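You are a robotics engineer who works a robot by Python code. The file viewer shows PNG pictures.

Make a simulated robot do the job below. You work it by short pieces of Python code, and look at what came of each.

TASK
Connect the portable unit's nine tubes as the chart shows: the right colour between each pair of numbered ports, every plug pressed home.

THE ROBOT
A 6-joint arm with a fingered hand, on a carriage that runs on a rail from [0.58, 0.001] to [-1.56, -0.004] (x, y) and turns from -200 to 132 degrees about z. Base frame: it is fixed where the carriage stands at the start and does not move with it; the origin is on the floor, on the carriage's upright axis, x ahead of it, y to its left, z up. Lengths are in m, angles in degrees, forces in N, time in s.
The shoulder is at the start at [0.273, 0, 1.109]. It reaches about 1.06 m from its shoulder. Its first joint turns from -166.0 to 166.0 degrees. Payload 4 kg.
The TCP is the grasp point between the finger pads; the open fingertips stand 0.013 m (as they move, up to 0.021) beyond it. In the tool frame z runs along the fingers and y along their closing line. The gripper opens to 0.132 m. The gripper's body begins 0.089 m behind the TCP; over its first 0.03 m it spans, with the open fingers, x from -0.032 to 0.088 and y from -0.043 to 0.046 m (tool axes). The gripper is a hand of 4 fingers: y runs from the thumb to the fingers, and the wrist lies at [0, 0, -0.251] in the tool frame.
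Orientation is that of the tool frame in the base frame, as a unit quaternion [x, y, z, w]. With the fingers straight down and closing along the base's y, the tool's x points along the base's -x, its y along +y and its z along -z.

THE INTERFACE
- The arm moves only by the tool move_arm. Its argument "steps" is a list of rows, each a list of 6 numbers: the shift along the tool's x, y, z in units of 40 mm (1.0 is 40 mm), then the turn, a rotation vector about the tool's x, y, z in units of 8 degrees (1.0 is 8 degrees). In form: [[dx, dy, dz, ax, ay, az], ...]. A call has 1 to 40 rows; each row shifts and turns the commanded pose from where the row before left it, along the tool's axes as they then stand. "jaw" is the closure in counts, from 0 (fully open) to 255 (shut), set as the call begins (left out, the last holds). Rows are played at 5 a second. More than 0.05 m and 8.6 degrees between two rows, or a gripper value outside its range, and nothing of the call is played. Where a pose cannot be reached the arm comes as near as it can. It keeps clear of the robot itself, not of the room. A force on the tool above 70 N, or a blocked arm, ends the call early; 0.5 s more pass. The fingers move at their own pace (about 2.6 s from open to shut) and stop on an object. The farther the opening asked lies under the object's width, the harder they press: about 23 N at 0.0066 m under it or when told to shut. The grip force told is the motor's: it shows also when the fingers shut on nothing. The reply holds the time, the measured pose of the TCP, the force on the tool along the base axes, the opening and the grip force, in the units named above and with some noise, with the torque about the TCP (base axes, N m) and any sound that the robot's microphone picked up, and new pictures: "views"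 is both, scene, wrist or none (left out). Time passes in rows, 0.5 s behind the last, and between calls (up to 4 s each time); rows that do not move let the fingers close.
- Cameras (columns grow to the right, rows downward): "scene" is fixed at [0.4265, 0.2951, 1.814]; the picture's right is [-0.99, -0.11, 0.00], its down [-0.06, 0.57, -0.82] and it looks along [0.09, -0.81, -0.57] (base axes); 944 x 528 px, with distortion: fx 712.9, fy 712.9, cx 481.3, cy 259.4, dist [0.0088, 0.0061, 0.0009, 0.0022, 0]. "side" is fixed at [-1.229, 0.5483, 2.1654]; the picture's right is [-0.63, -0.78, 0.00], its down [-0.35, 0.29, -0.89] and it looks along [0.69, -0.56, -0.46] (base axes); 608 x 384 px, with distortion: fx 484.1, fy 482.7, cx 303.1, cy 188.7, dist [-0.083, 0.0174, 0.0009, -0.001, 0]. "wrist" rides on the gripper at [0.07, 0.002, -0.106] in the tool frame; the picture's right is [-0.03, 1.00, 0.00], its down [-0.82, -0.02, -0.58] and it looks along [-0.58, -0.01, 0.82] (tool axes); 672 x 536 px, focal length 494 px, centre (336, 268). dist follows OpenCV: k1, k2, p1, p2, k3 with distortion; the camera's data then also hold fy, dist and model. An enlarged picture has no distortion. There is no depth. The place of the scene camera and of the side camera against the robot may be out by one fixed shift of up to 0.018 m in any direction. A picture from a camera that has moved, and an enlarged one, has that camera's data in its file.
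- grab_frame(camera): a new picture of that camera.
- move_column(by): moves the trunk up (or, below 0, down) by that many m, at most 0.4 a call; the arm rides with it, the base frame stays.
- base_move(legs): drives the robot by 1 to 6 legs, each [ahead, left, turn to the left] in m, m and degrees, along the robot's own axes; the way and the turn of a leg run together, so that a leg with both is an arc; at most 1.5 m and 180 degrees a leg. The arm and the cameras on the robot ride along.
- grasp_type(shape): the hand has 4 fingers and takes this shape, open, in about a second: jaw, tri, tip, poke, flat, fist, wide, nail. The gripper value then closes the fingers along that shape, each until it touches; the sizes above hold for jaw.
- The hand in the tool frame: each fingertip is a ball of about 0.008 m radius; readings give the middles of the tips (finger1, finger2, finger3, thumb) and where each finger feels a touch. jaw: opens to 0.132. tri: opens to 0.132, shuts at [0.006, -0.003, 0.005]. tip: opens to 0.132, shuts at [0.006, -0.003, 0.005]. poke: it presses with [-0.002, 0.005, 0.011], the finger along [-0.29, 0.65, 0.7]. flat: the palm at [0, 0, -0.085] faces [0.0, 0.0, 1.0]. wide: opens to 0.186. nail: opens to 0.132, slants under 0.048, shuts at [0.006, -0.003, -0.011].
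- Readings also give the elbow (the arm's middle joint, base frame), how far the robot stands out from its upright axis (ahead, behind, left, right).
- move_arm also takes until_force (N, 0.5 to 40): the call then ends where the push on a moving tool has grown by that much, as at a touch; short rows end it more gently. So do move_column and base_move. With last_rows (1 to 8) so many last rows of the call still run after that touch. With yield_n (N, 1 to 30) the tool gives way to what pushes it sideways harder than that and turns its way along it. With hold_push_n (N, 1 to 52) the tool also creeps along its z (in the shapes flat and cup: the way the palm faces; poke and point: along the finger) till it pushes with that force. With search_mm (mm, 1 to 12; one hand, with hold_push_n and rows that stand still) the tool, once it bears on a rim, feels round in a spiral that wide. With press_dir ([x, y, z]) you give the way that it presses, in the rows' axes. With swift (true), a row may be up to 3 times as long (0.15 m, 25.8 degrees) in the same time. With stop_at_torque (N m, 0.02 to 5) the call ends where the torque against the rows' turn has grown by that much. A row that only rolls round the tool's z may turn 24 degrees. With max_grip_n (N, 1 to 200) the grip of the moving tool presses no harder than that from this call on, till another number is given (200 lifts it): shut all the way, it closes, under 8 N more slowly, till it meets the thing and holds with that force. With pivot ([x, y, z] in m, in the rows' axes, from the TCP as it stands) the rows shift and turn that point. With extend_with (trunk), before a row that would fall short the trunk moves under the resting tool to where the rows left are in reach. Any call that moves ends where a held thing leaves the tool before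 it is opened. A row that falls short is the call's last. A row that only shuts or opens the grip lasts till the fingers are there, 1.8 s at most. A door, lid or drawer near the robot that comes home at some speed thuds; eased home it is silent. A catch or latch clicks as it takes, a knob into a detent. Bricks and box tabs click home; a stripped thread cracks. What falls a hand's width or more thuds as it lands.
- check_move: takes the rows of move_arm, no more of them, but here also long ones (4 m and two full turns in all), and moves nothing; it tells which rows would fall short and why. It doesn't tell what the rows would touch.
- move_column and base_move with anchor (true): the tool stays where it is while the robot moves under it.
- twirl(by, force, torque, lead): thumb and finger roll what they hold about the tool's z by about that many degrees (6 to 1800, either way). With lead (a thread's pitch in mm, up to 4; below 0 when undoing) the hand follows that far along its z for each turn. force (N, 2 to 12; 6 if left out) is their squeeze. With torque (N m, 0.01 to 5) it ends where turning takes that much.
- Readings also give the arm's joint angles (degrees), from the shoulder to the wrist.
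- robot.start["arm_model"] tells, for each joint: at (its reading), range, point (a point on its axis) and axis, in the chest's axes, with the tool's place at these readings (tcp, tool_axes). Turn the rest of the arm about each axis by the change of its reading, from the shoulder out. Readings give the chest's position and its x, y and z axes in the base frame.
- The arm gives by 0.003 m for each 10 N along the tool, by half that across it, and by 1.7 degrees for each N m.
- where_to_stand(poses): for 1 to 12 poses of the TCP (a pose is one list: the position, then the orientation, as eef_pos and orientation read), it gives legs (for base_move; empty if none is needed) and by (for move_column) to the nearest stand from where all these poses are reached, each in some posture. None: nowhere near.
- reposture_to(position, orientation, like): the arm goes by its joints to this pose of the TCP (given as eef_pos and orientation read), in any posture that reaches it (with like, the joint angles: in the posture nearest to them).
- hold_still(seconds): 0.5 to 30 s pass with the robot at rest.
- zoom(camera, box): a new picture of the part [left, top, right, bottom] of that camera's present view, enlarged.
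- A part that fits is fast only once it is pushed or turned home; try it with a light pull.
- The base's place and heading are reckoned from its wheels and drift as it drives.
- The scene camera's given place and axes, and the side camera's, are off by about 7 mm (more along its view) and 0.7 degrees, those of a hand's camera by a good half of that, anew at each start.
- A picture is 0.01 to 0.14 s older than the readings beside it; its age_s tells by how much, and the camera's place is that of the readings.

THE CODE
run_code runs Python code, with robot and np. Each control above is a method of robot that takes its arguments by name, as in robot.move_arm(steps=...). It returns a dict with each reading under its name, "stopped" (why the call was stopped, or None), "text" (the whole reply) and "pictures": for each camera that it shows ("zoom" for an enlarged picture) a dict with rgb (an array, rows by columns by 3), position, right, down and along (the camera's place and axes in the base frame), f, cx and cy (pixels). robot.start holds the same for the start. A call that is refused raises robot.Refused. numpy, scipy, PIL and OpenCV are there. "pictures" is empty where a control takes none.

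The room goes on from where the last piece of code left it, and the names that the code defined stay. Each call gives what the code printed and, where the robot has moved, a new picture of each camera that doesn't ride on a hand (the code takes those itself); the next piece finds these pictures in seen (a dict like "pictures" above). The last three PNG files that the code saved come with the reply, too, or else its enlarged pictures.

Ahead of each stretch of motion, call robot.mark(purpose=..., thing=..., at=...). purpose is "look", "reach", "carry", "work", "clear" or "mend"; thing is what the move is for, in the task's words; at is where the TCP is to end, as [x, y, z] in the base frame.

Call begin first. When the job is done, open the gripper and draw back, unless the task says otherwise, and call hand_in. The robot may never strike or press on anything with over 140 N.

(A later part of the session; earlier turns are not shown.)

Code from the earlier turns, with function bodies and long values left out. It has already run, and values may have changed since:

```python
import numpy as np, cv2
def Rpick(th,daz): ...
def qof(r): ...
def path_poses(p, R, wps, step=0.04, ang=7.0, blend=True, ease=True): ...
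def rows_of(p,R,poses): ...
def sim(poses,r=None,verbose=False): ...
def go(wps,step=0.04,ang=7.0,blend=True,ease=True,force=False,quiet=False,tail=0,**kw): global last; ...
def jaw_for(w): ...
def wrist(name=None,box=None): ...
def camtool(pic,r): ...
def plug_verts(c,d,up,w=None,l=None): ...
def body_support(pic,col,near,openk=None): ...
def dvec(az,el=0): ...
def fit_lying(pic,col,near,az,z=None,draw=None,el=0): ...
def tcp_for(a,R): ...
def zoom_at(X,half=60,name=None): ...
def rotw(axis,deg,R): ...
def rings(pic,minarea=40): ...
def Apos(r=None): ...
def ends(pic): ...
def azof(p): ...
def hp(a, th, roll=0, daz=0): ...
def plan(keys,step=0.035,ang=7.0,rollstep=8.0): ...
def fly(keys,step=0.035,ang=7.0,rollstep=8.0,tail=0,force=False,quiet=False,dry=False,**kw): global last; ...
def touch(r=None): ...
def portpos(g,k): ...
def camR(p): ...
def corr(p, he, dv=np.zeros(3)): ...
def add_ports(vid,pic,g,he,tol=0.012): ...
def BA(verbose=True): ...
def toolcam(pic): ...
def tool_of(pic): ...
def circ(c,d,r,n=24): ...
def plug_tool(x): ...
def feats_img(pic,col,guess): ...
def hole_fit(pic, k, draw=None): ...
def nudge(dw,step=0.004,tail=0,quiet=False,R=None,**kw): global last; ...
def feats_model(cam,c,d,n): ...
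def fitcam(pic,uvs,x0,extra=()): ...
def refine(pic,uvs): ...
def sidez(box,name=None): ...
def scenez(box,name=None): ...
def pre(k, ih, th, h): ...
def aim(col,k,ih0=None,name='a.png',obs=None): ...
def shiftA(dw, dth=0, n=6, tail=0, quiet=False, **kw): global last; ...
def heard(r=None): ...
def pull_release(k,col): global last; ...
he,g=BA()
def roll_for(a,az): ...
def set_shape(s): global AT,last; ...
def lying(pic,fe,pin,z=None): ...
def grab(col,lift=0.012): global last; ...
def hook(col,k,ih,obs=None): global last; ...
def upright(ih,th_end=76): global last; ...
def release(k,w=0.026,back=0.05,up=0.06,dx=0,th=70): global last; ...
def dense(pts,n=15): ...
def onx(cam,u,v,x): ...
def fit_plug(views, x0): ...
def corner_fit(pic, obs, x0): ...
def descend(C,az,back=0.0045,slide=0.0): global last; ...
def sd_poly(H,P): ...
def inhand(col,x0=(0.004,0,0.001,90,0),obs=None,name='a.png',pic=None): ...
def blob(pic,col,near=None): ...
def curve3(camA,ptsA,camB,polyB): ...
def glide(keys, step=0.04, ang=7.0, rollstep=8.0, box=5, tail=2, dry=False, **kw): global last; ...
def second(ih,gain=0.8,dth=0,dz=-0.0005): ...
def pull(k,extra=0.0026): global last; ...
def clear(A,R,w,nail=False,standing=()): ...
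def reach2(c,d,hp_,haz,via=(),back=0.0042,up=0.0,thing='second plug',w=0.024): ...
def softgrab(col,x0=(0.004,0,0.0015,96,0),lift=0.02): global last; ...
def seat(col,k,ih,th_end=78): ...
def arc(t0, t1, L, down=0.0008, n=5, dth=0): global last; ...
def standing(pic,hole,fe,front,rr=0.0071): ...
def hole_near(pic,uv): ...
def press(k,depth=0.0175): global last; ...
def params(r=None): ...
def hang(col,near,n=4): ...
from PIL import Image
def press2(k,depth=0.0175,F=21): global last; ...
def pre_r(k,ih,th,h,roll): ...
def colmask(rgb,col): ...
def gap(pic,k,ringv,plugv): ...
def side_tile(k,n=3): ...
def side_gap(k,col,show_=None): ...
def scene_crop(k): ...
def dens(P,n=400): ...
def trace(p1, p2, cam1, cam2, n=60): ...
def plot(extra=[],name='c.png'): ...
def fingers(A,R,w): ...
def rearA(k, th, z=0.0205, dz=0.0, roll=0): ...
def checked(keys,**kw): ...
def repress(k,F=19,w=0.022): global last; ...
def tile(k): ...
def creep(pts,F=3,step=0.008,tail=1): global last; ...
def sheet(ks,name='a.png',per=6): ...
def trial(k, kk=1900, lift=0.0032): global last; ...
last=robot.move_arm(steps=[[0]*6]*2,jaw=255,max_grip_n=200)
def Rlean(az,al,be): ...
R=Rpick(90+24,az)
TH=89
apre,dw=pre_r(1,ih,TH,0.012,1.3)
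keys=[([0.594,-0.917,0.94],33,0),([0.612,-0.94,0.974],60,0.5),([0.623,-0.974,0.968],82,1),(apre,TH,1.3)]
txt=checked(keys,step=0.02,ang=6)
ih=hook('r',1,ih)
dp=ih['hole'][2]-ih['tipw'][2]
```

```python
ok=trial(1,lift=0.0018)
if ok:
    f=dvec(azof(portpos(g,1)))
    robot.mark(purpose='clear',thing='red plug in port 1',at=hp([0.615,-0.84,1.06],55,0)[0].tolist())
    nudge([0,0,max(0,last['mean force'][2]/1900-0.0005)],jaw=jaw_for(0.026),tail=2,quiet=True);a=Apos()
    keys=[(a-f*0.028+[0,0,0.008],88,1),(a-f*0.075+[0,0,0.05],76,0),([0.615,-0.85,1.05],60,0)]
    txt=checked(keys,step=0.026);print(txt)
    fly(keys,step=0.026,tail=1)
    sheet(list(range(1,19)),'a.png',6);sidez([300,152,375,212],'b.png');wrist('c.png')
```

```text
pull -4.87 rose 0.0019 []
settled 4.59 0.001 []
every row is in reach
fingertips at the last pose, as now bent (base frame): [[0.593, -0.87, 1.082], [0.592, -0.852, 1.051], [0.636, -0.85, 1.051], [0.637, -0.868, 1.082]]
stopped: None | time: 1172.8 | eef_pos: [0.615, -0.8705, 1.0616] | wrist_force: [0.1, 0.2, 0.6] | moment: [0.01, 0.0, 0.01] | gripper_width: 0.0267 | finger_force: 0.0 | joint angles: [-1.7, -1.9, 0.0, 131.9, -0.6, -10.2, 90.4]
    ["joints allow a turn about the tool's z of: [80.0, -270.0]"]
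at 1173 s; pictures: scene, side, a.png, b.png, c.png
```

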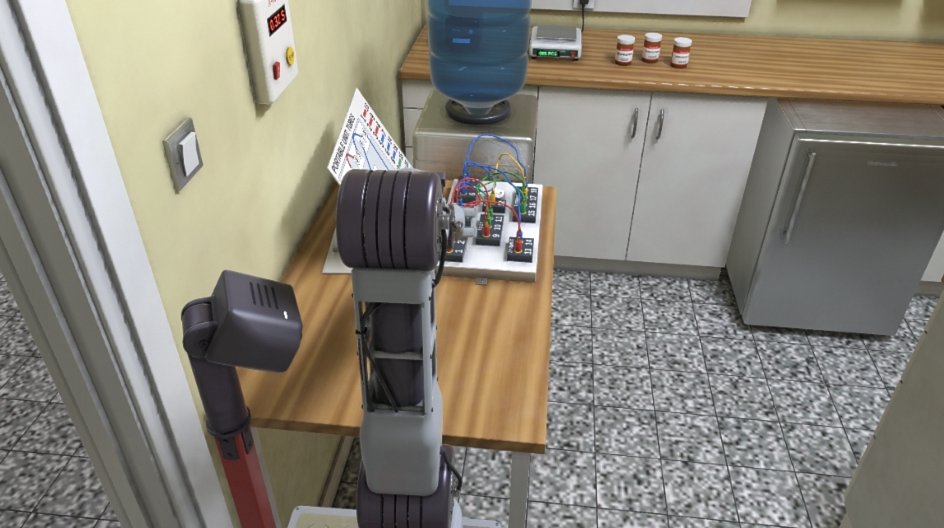

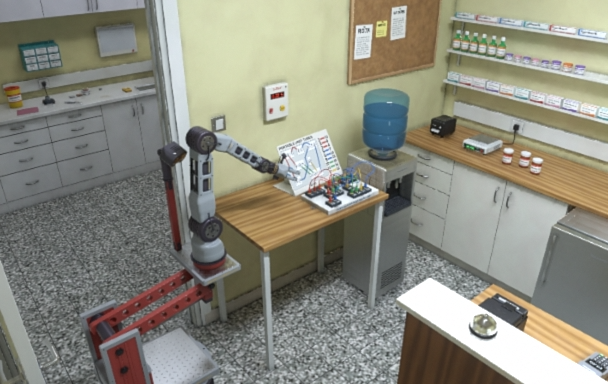

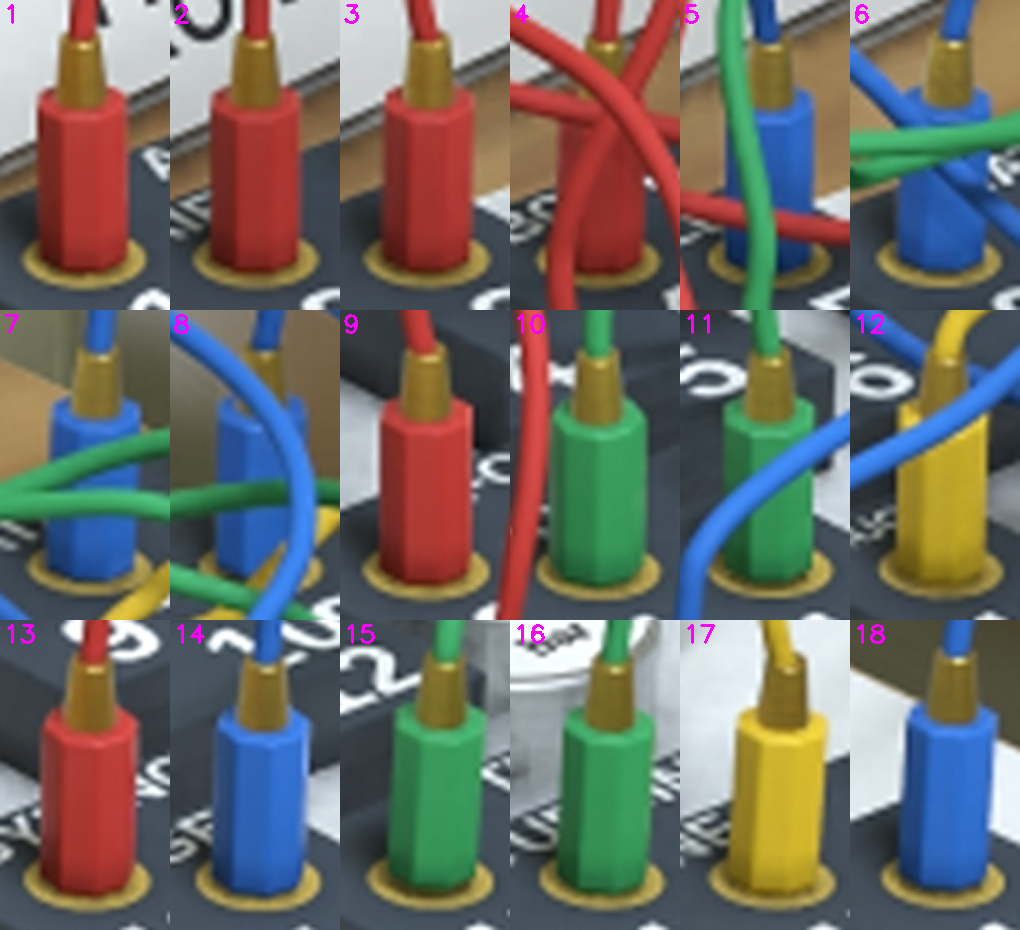

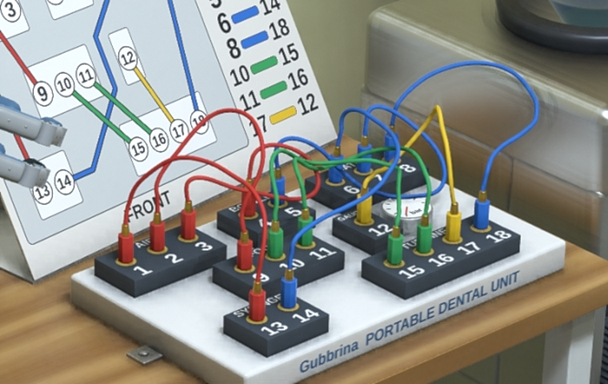

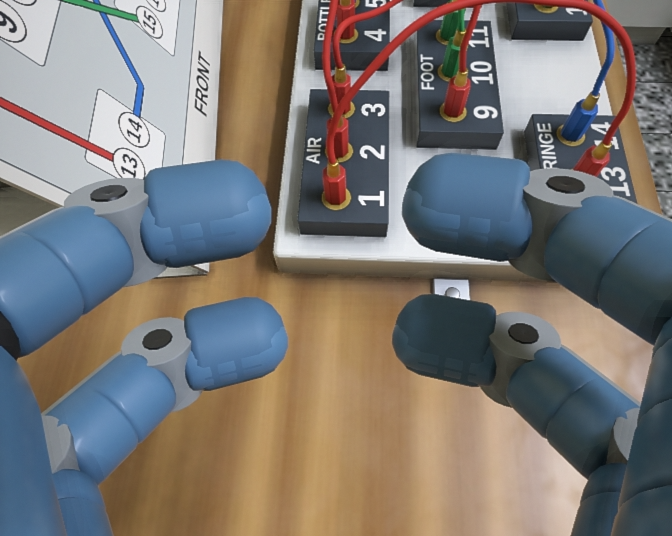

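```python
import inspect
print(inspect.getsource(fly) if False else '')
try:
    print(last['text'][:1500])
except Exception as e:
    print(e)
keys=[([0.61,-0.81,1.11],62,0)]
try:
    print(checked(keys))
except Exception as e:
    print('err',e)
sheet(list(range(1,19)),'a.png',6)
sidez([300,152,375,212],'b.png')
```

```text
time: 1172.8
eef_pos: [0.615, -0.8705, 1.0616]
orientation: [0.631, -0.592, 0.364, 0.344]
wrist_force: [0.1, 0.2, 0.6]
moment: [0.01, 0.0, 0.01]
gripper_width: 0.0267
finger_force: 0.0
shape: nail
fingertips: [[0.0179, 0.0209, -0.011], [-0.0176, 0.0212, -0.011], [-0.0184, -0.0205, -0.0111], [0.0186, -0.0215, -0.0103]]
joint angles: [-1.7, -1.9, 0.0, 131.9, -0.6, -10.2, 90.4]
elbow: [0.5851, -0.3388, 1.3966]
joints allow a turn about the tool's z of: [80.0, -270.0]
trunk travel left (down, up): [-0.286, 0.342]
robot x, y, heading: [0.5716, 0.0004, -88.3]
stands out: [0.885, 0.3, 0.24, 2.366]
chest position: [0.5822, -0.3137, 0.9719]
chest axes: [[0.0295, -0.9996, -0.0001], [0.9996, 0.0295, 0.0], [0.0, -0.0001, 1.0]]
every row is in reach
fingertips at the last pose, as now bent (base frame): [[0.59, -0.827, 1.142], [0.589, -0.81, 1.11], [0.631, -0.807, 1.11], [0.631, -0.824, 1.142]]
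at 1173 s; pictures: scene, side, a.png, b.png
```

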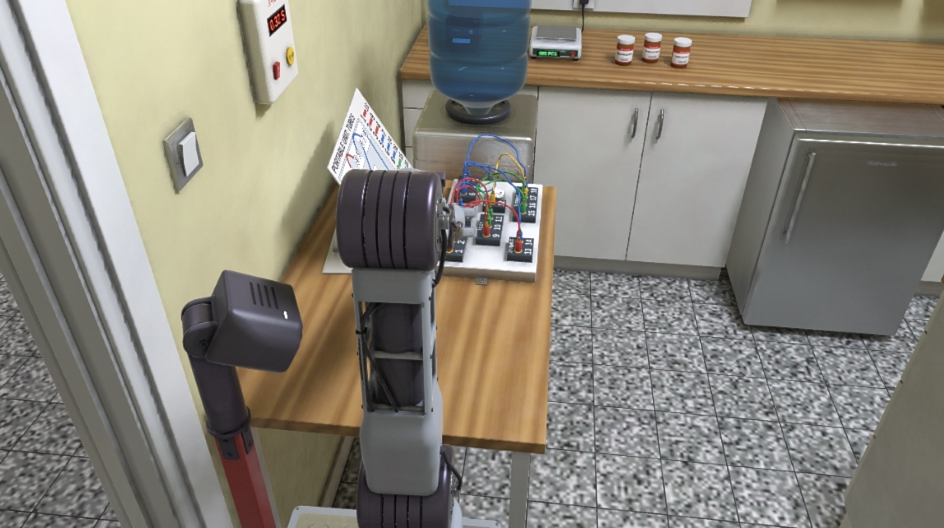

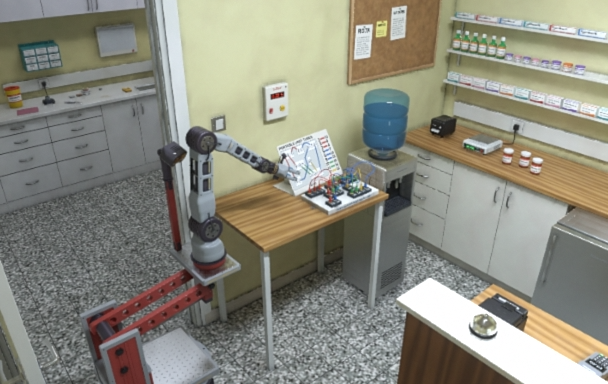

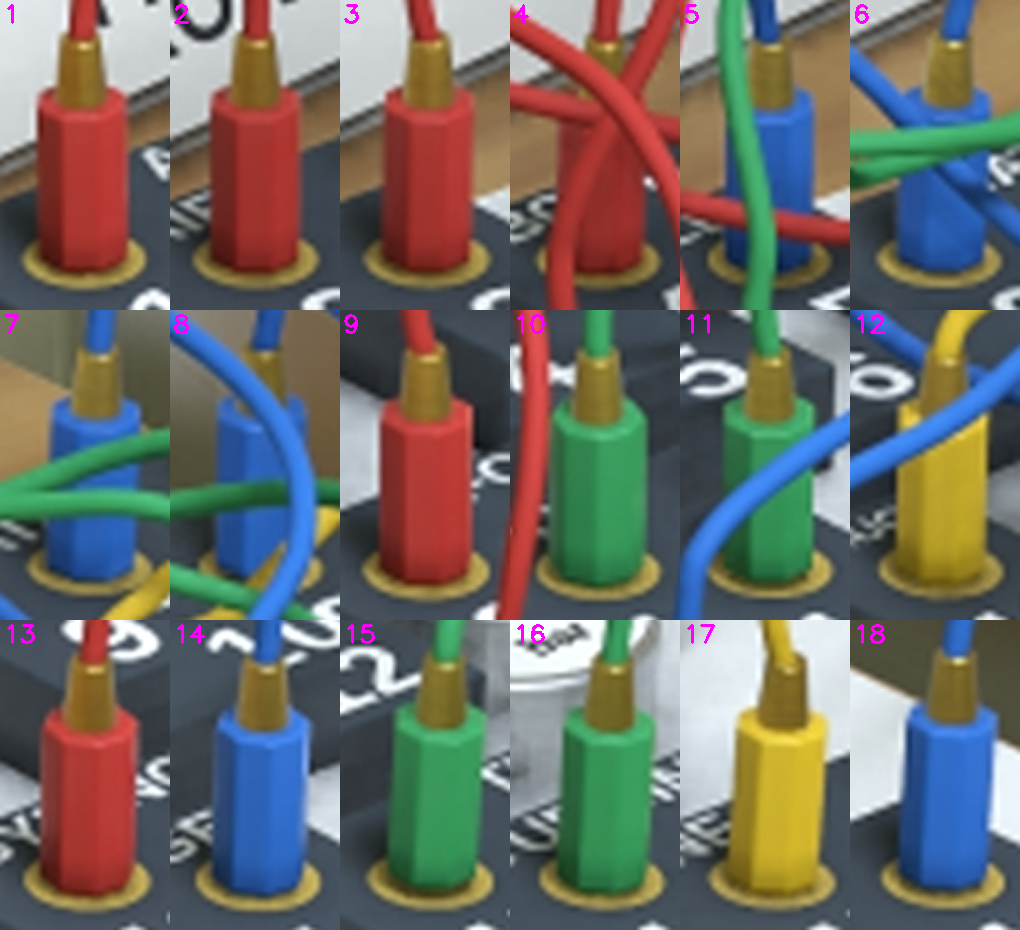

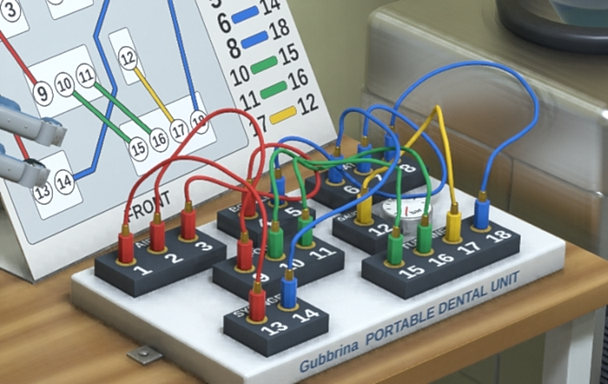

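```python
keys=[([0.61,-0.81,1.11],62,0)]
robot.mark(purpose='clear',thing='the portable unit with its nine tubes connected',at=[0.61,-0.831,1.121])
fly(keys,step=0.012,tail=6,jaw=0)
print(last['text'][:700])
sheet(list(range(1,19)),'a.png',6)
sidez([300,152,375,212],'b.png')
scenez([420,120,570,290],'c.png')
```

```text
stopped: None | time: 1175.7 | eef_pos: [0.6119, -0.8276, 1.12] | wrist_force: [0.1, -0.3, -0.1] | moment: [0.01, 0.01, -0.02] | gripper_width: 0.1314 | finger_force: 0.0 | joint angles: [-1.4, -12.2, 0.0, 132.7, -3.1, -2.2, 93.5]
    ['mean force: [0.07, -0.02, -0.14]', "joints allow a turn about the tool's z of: [100.0, -290.0]"]
time: 1175.7
eef_pos: [0.6119, -0.8276, 1.12]
orientation: [0.622, -0.592, 0.374, 0.351]
wrist_force: [0.1, -0.3, -0.1]
mean force: [0.07, -0.02, -0.14]
moment: [0.01, 0.01, -0.02]
gripper_width: 0.1314
finger_force: 0.0
shape: nail
fingertips: [[0.0179, 0.0736, 0.0047], [-0.0186, 0.0741, 0.0046], [-0.018, -0.074, 0.0052], [0.0179, -0.0743, 0.0048]]
joint angles: [-1.4, -12.2, 0.0, 132.7, -3.1, -2.2, 93.5]
elbow: [0.5793, -0.2648, 1.3947]
joints allow a turn about the tool's z of: [100.0, -290.0]
trunk travel left (down, up): [-0.286, 0.342]
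robot x, y, heading: [0.5716, 0.0004, -88.3]
stands out: [0.856, 0.3, 0.24, 2.366]
chest position: [0.5822, -0.3136, 0.9719]
chest axes: [[0.0295, -0.99
at 1176 s; pictures: scene, side, a.png, b.png, c.png
```

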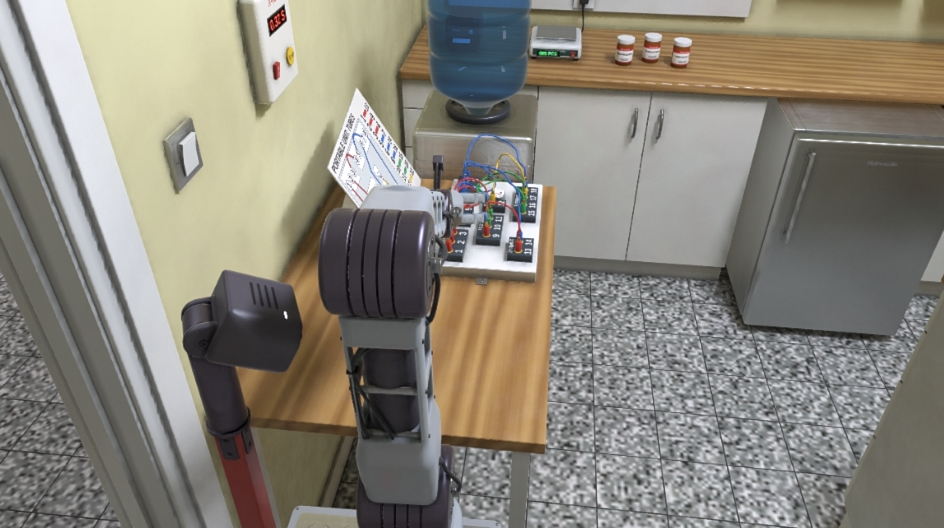

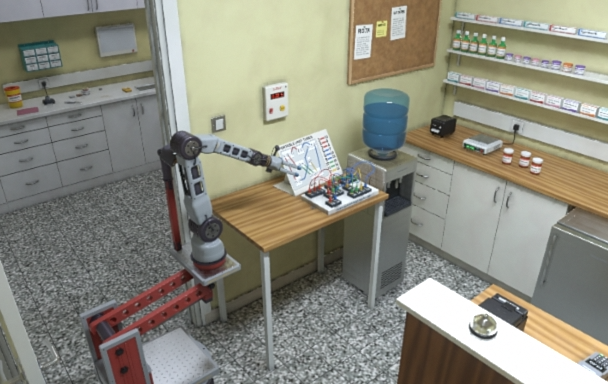

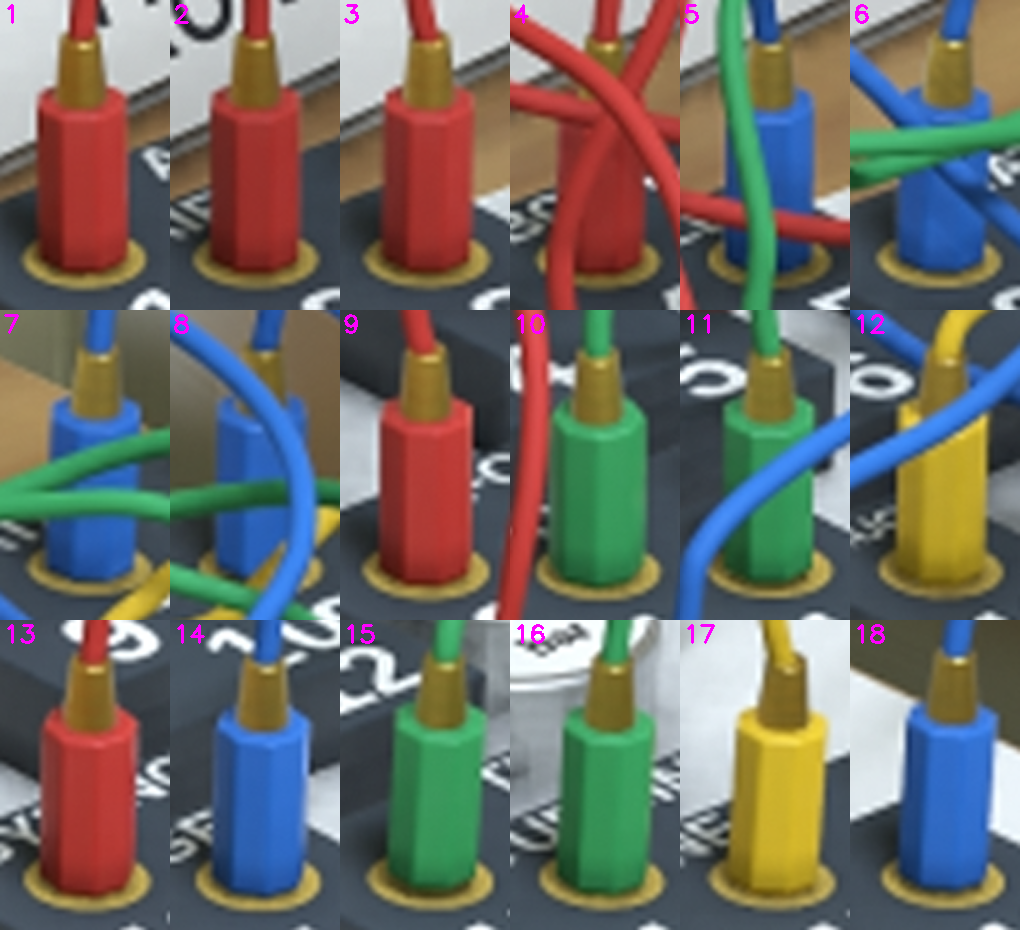

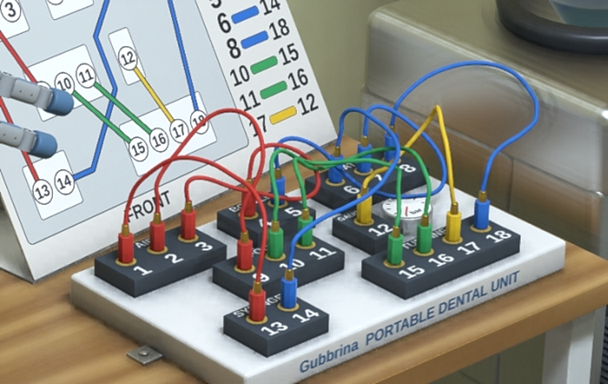

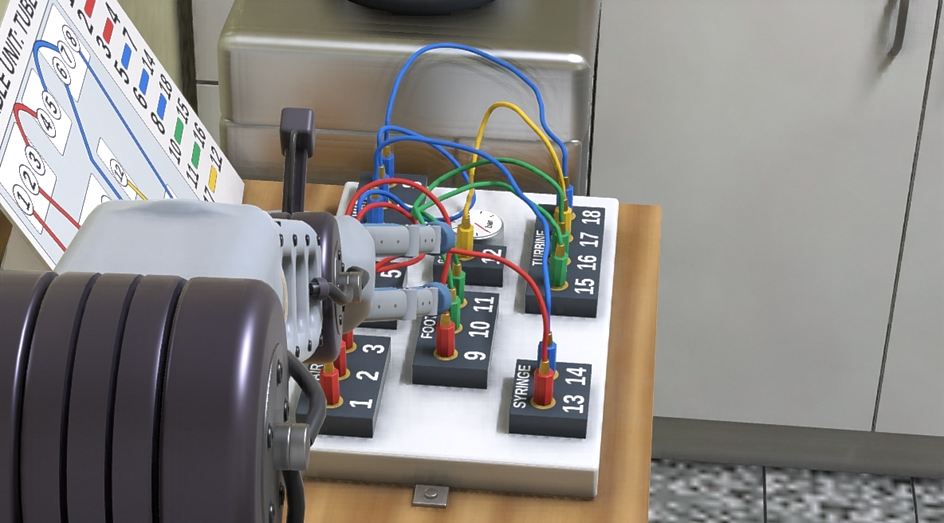

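Request:
hand_in()

```text
Handed in.
```

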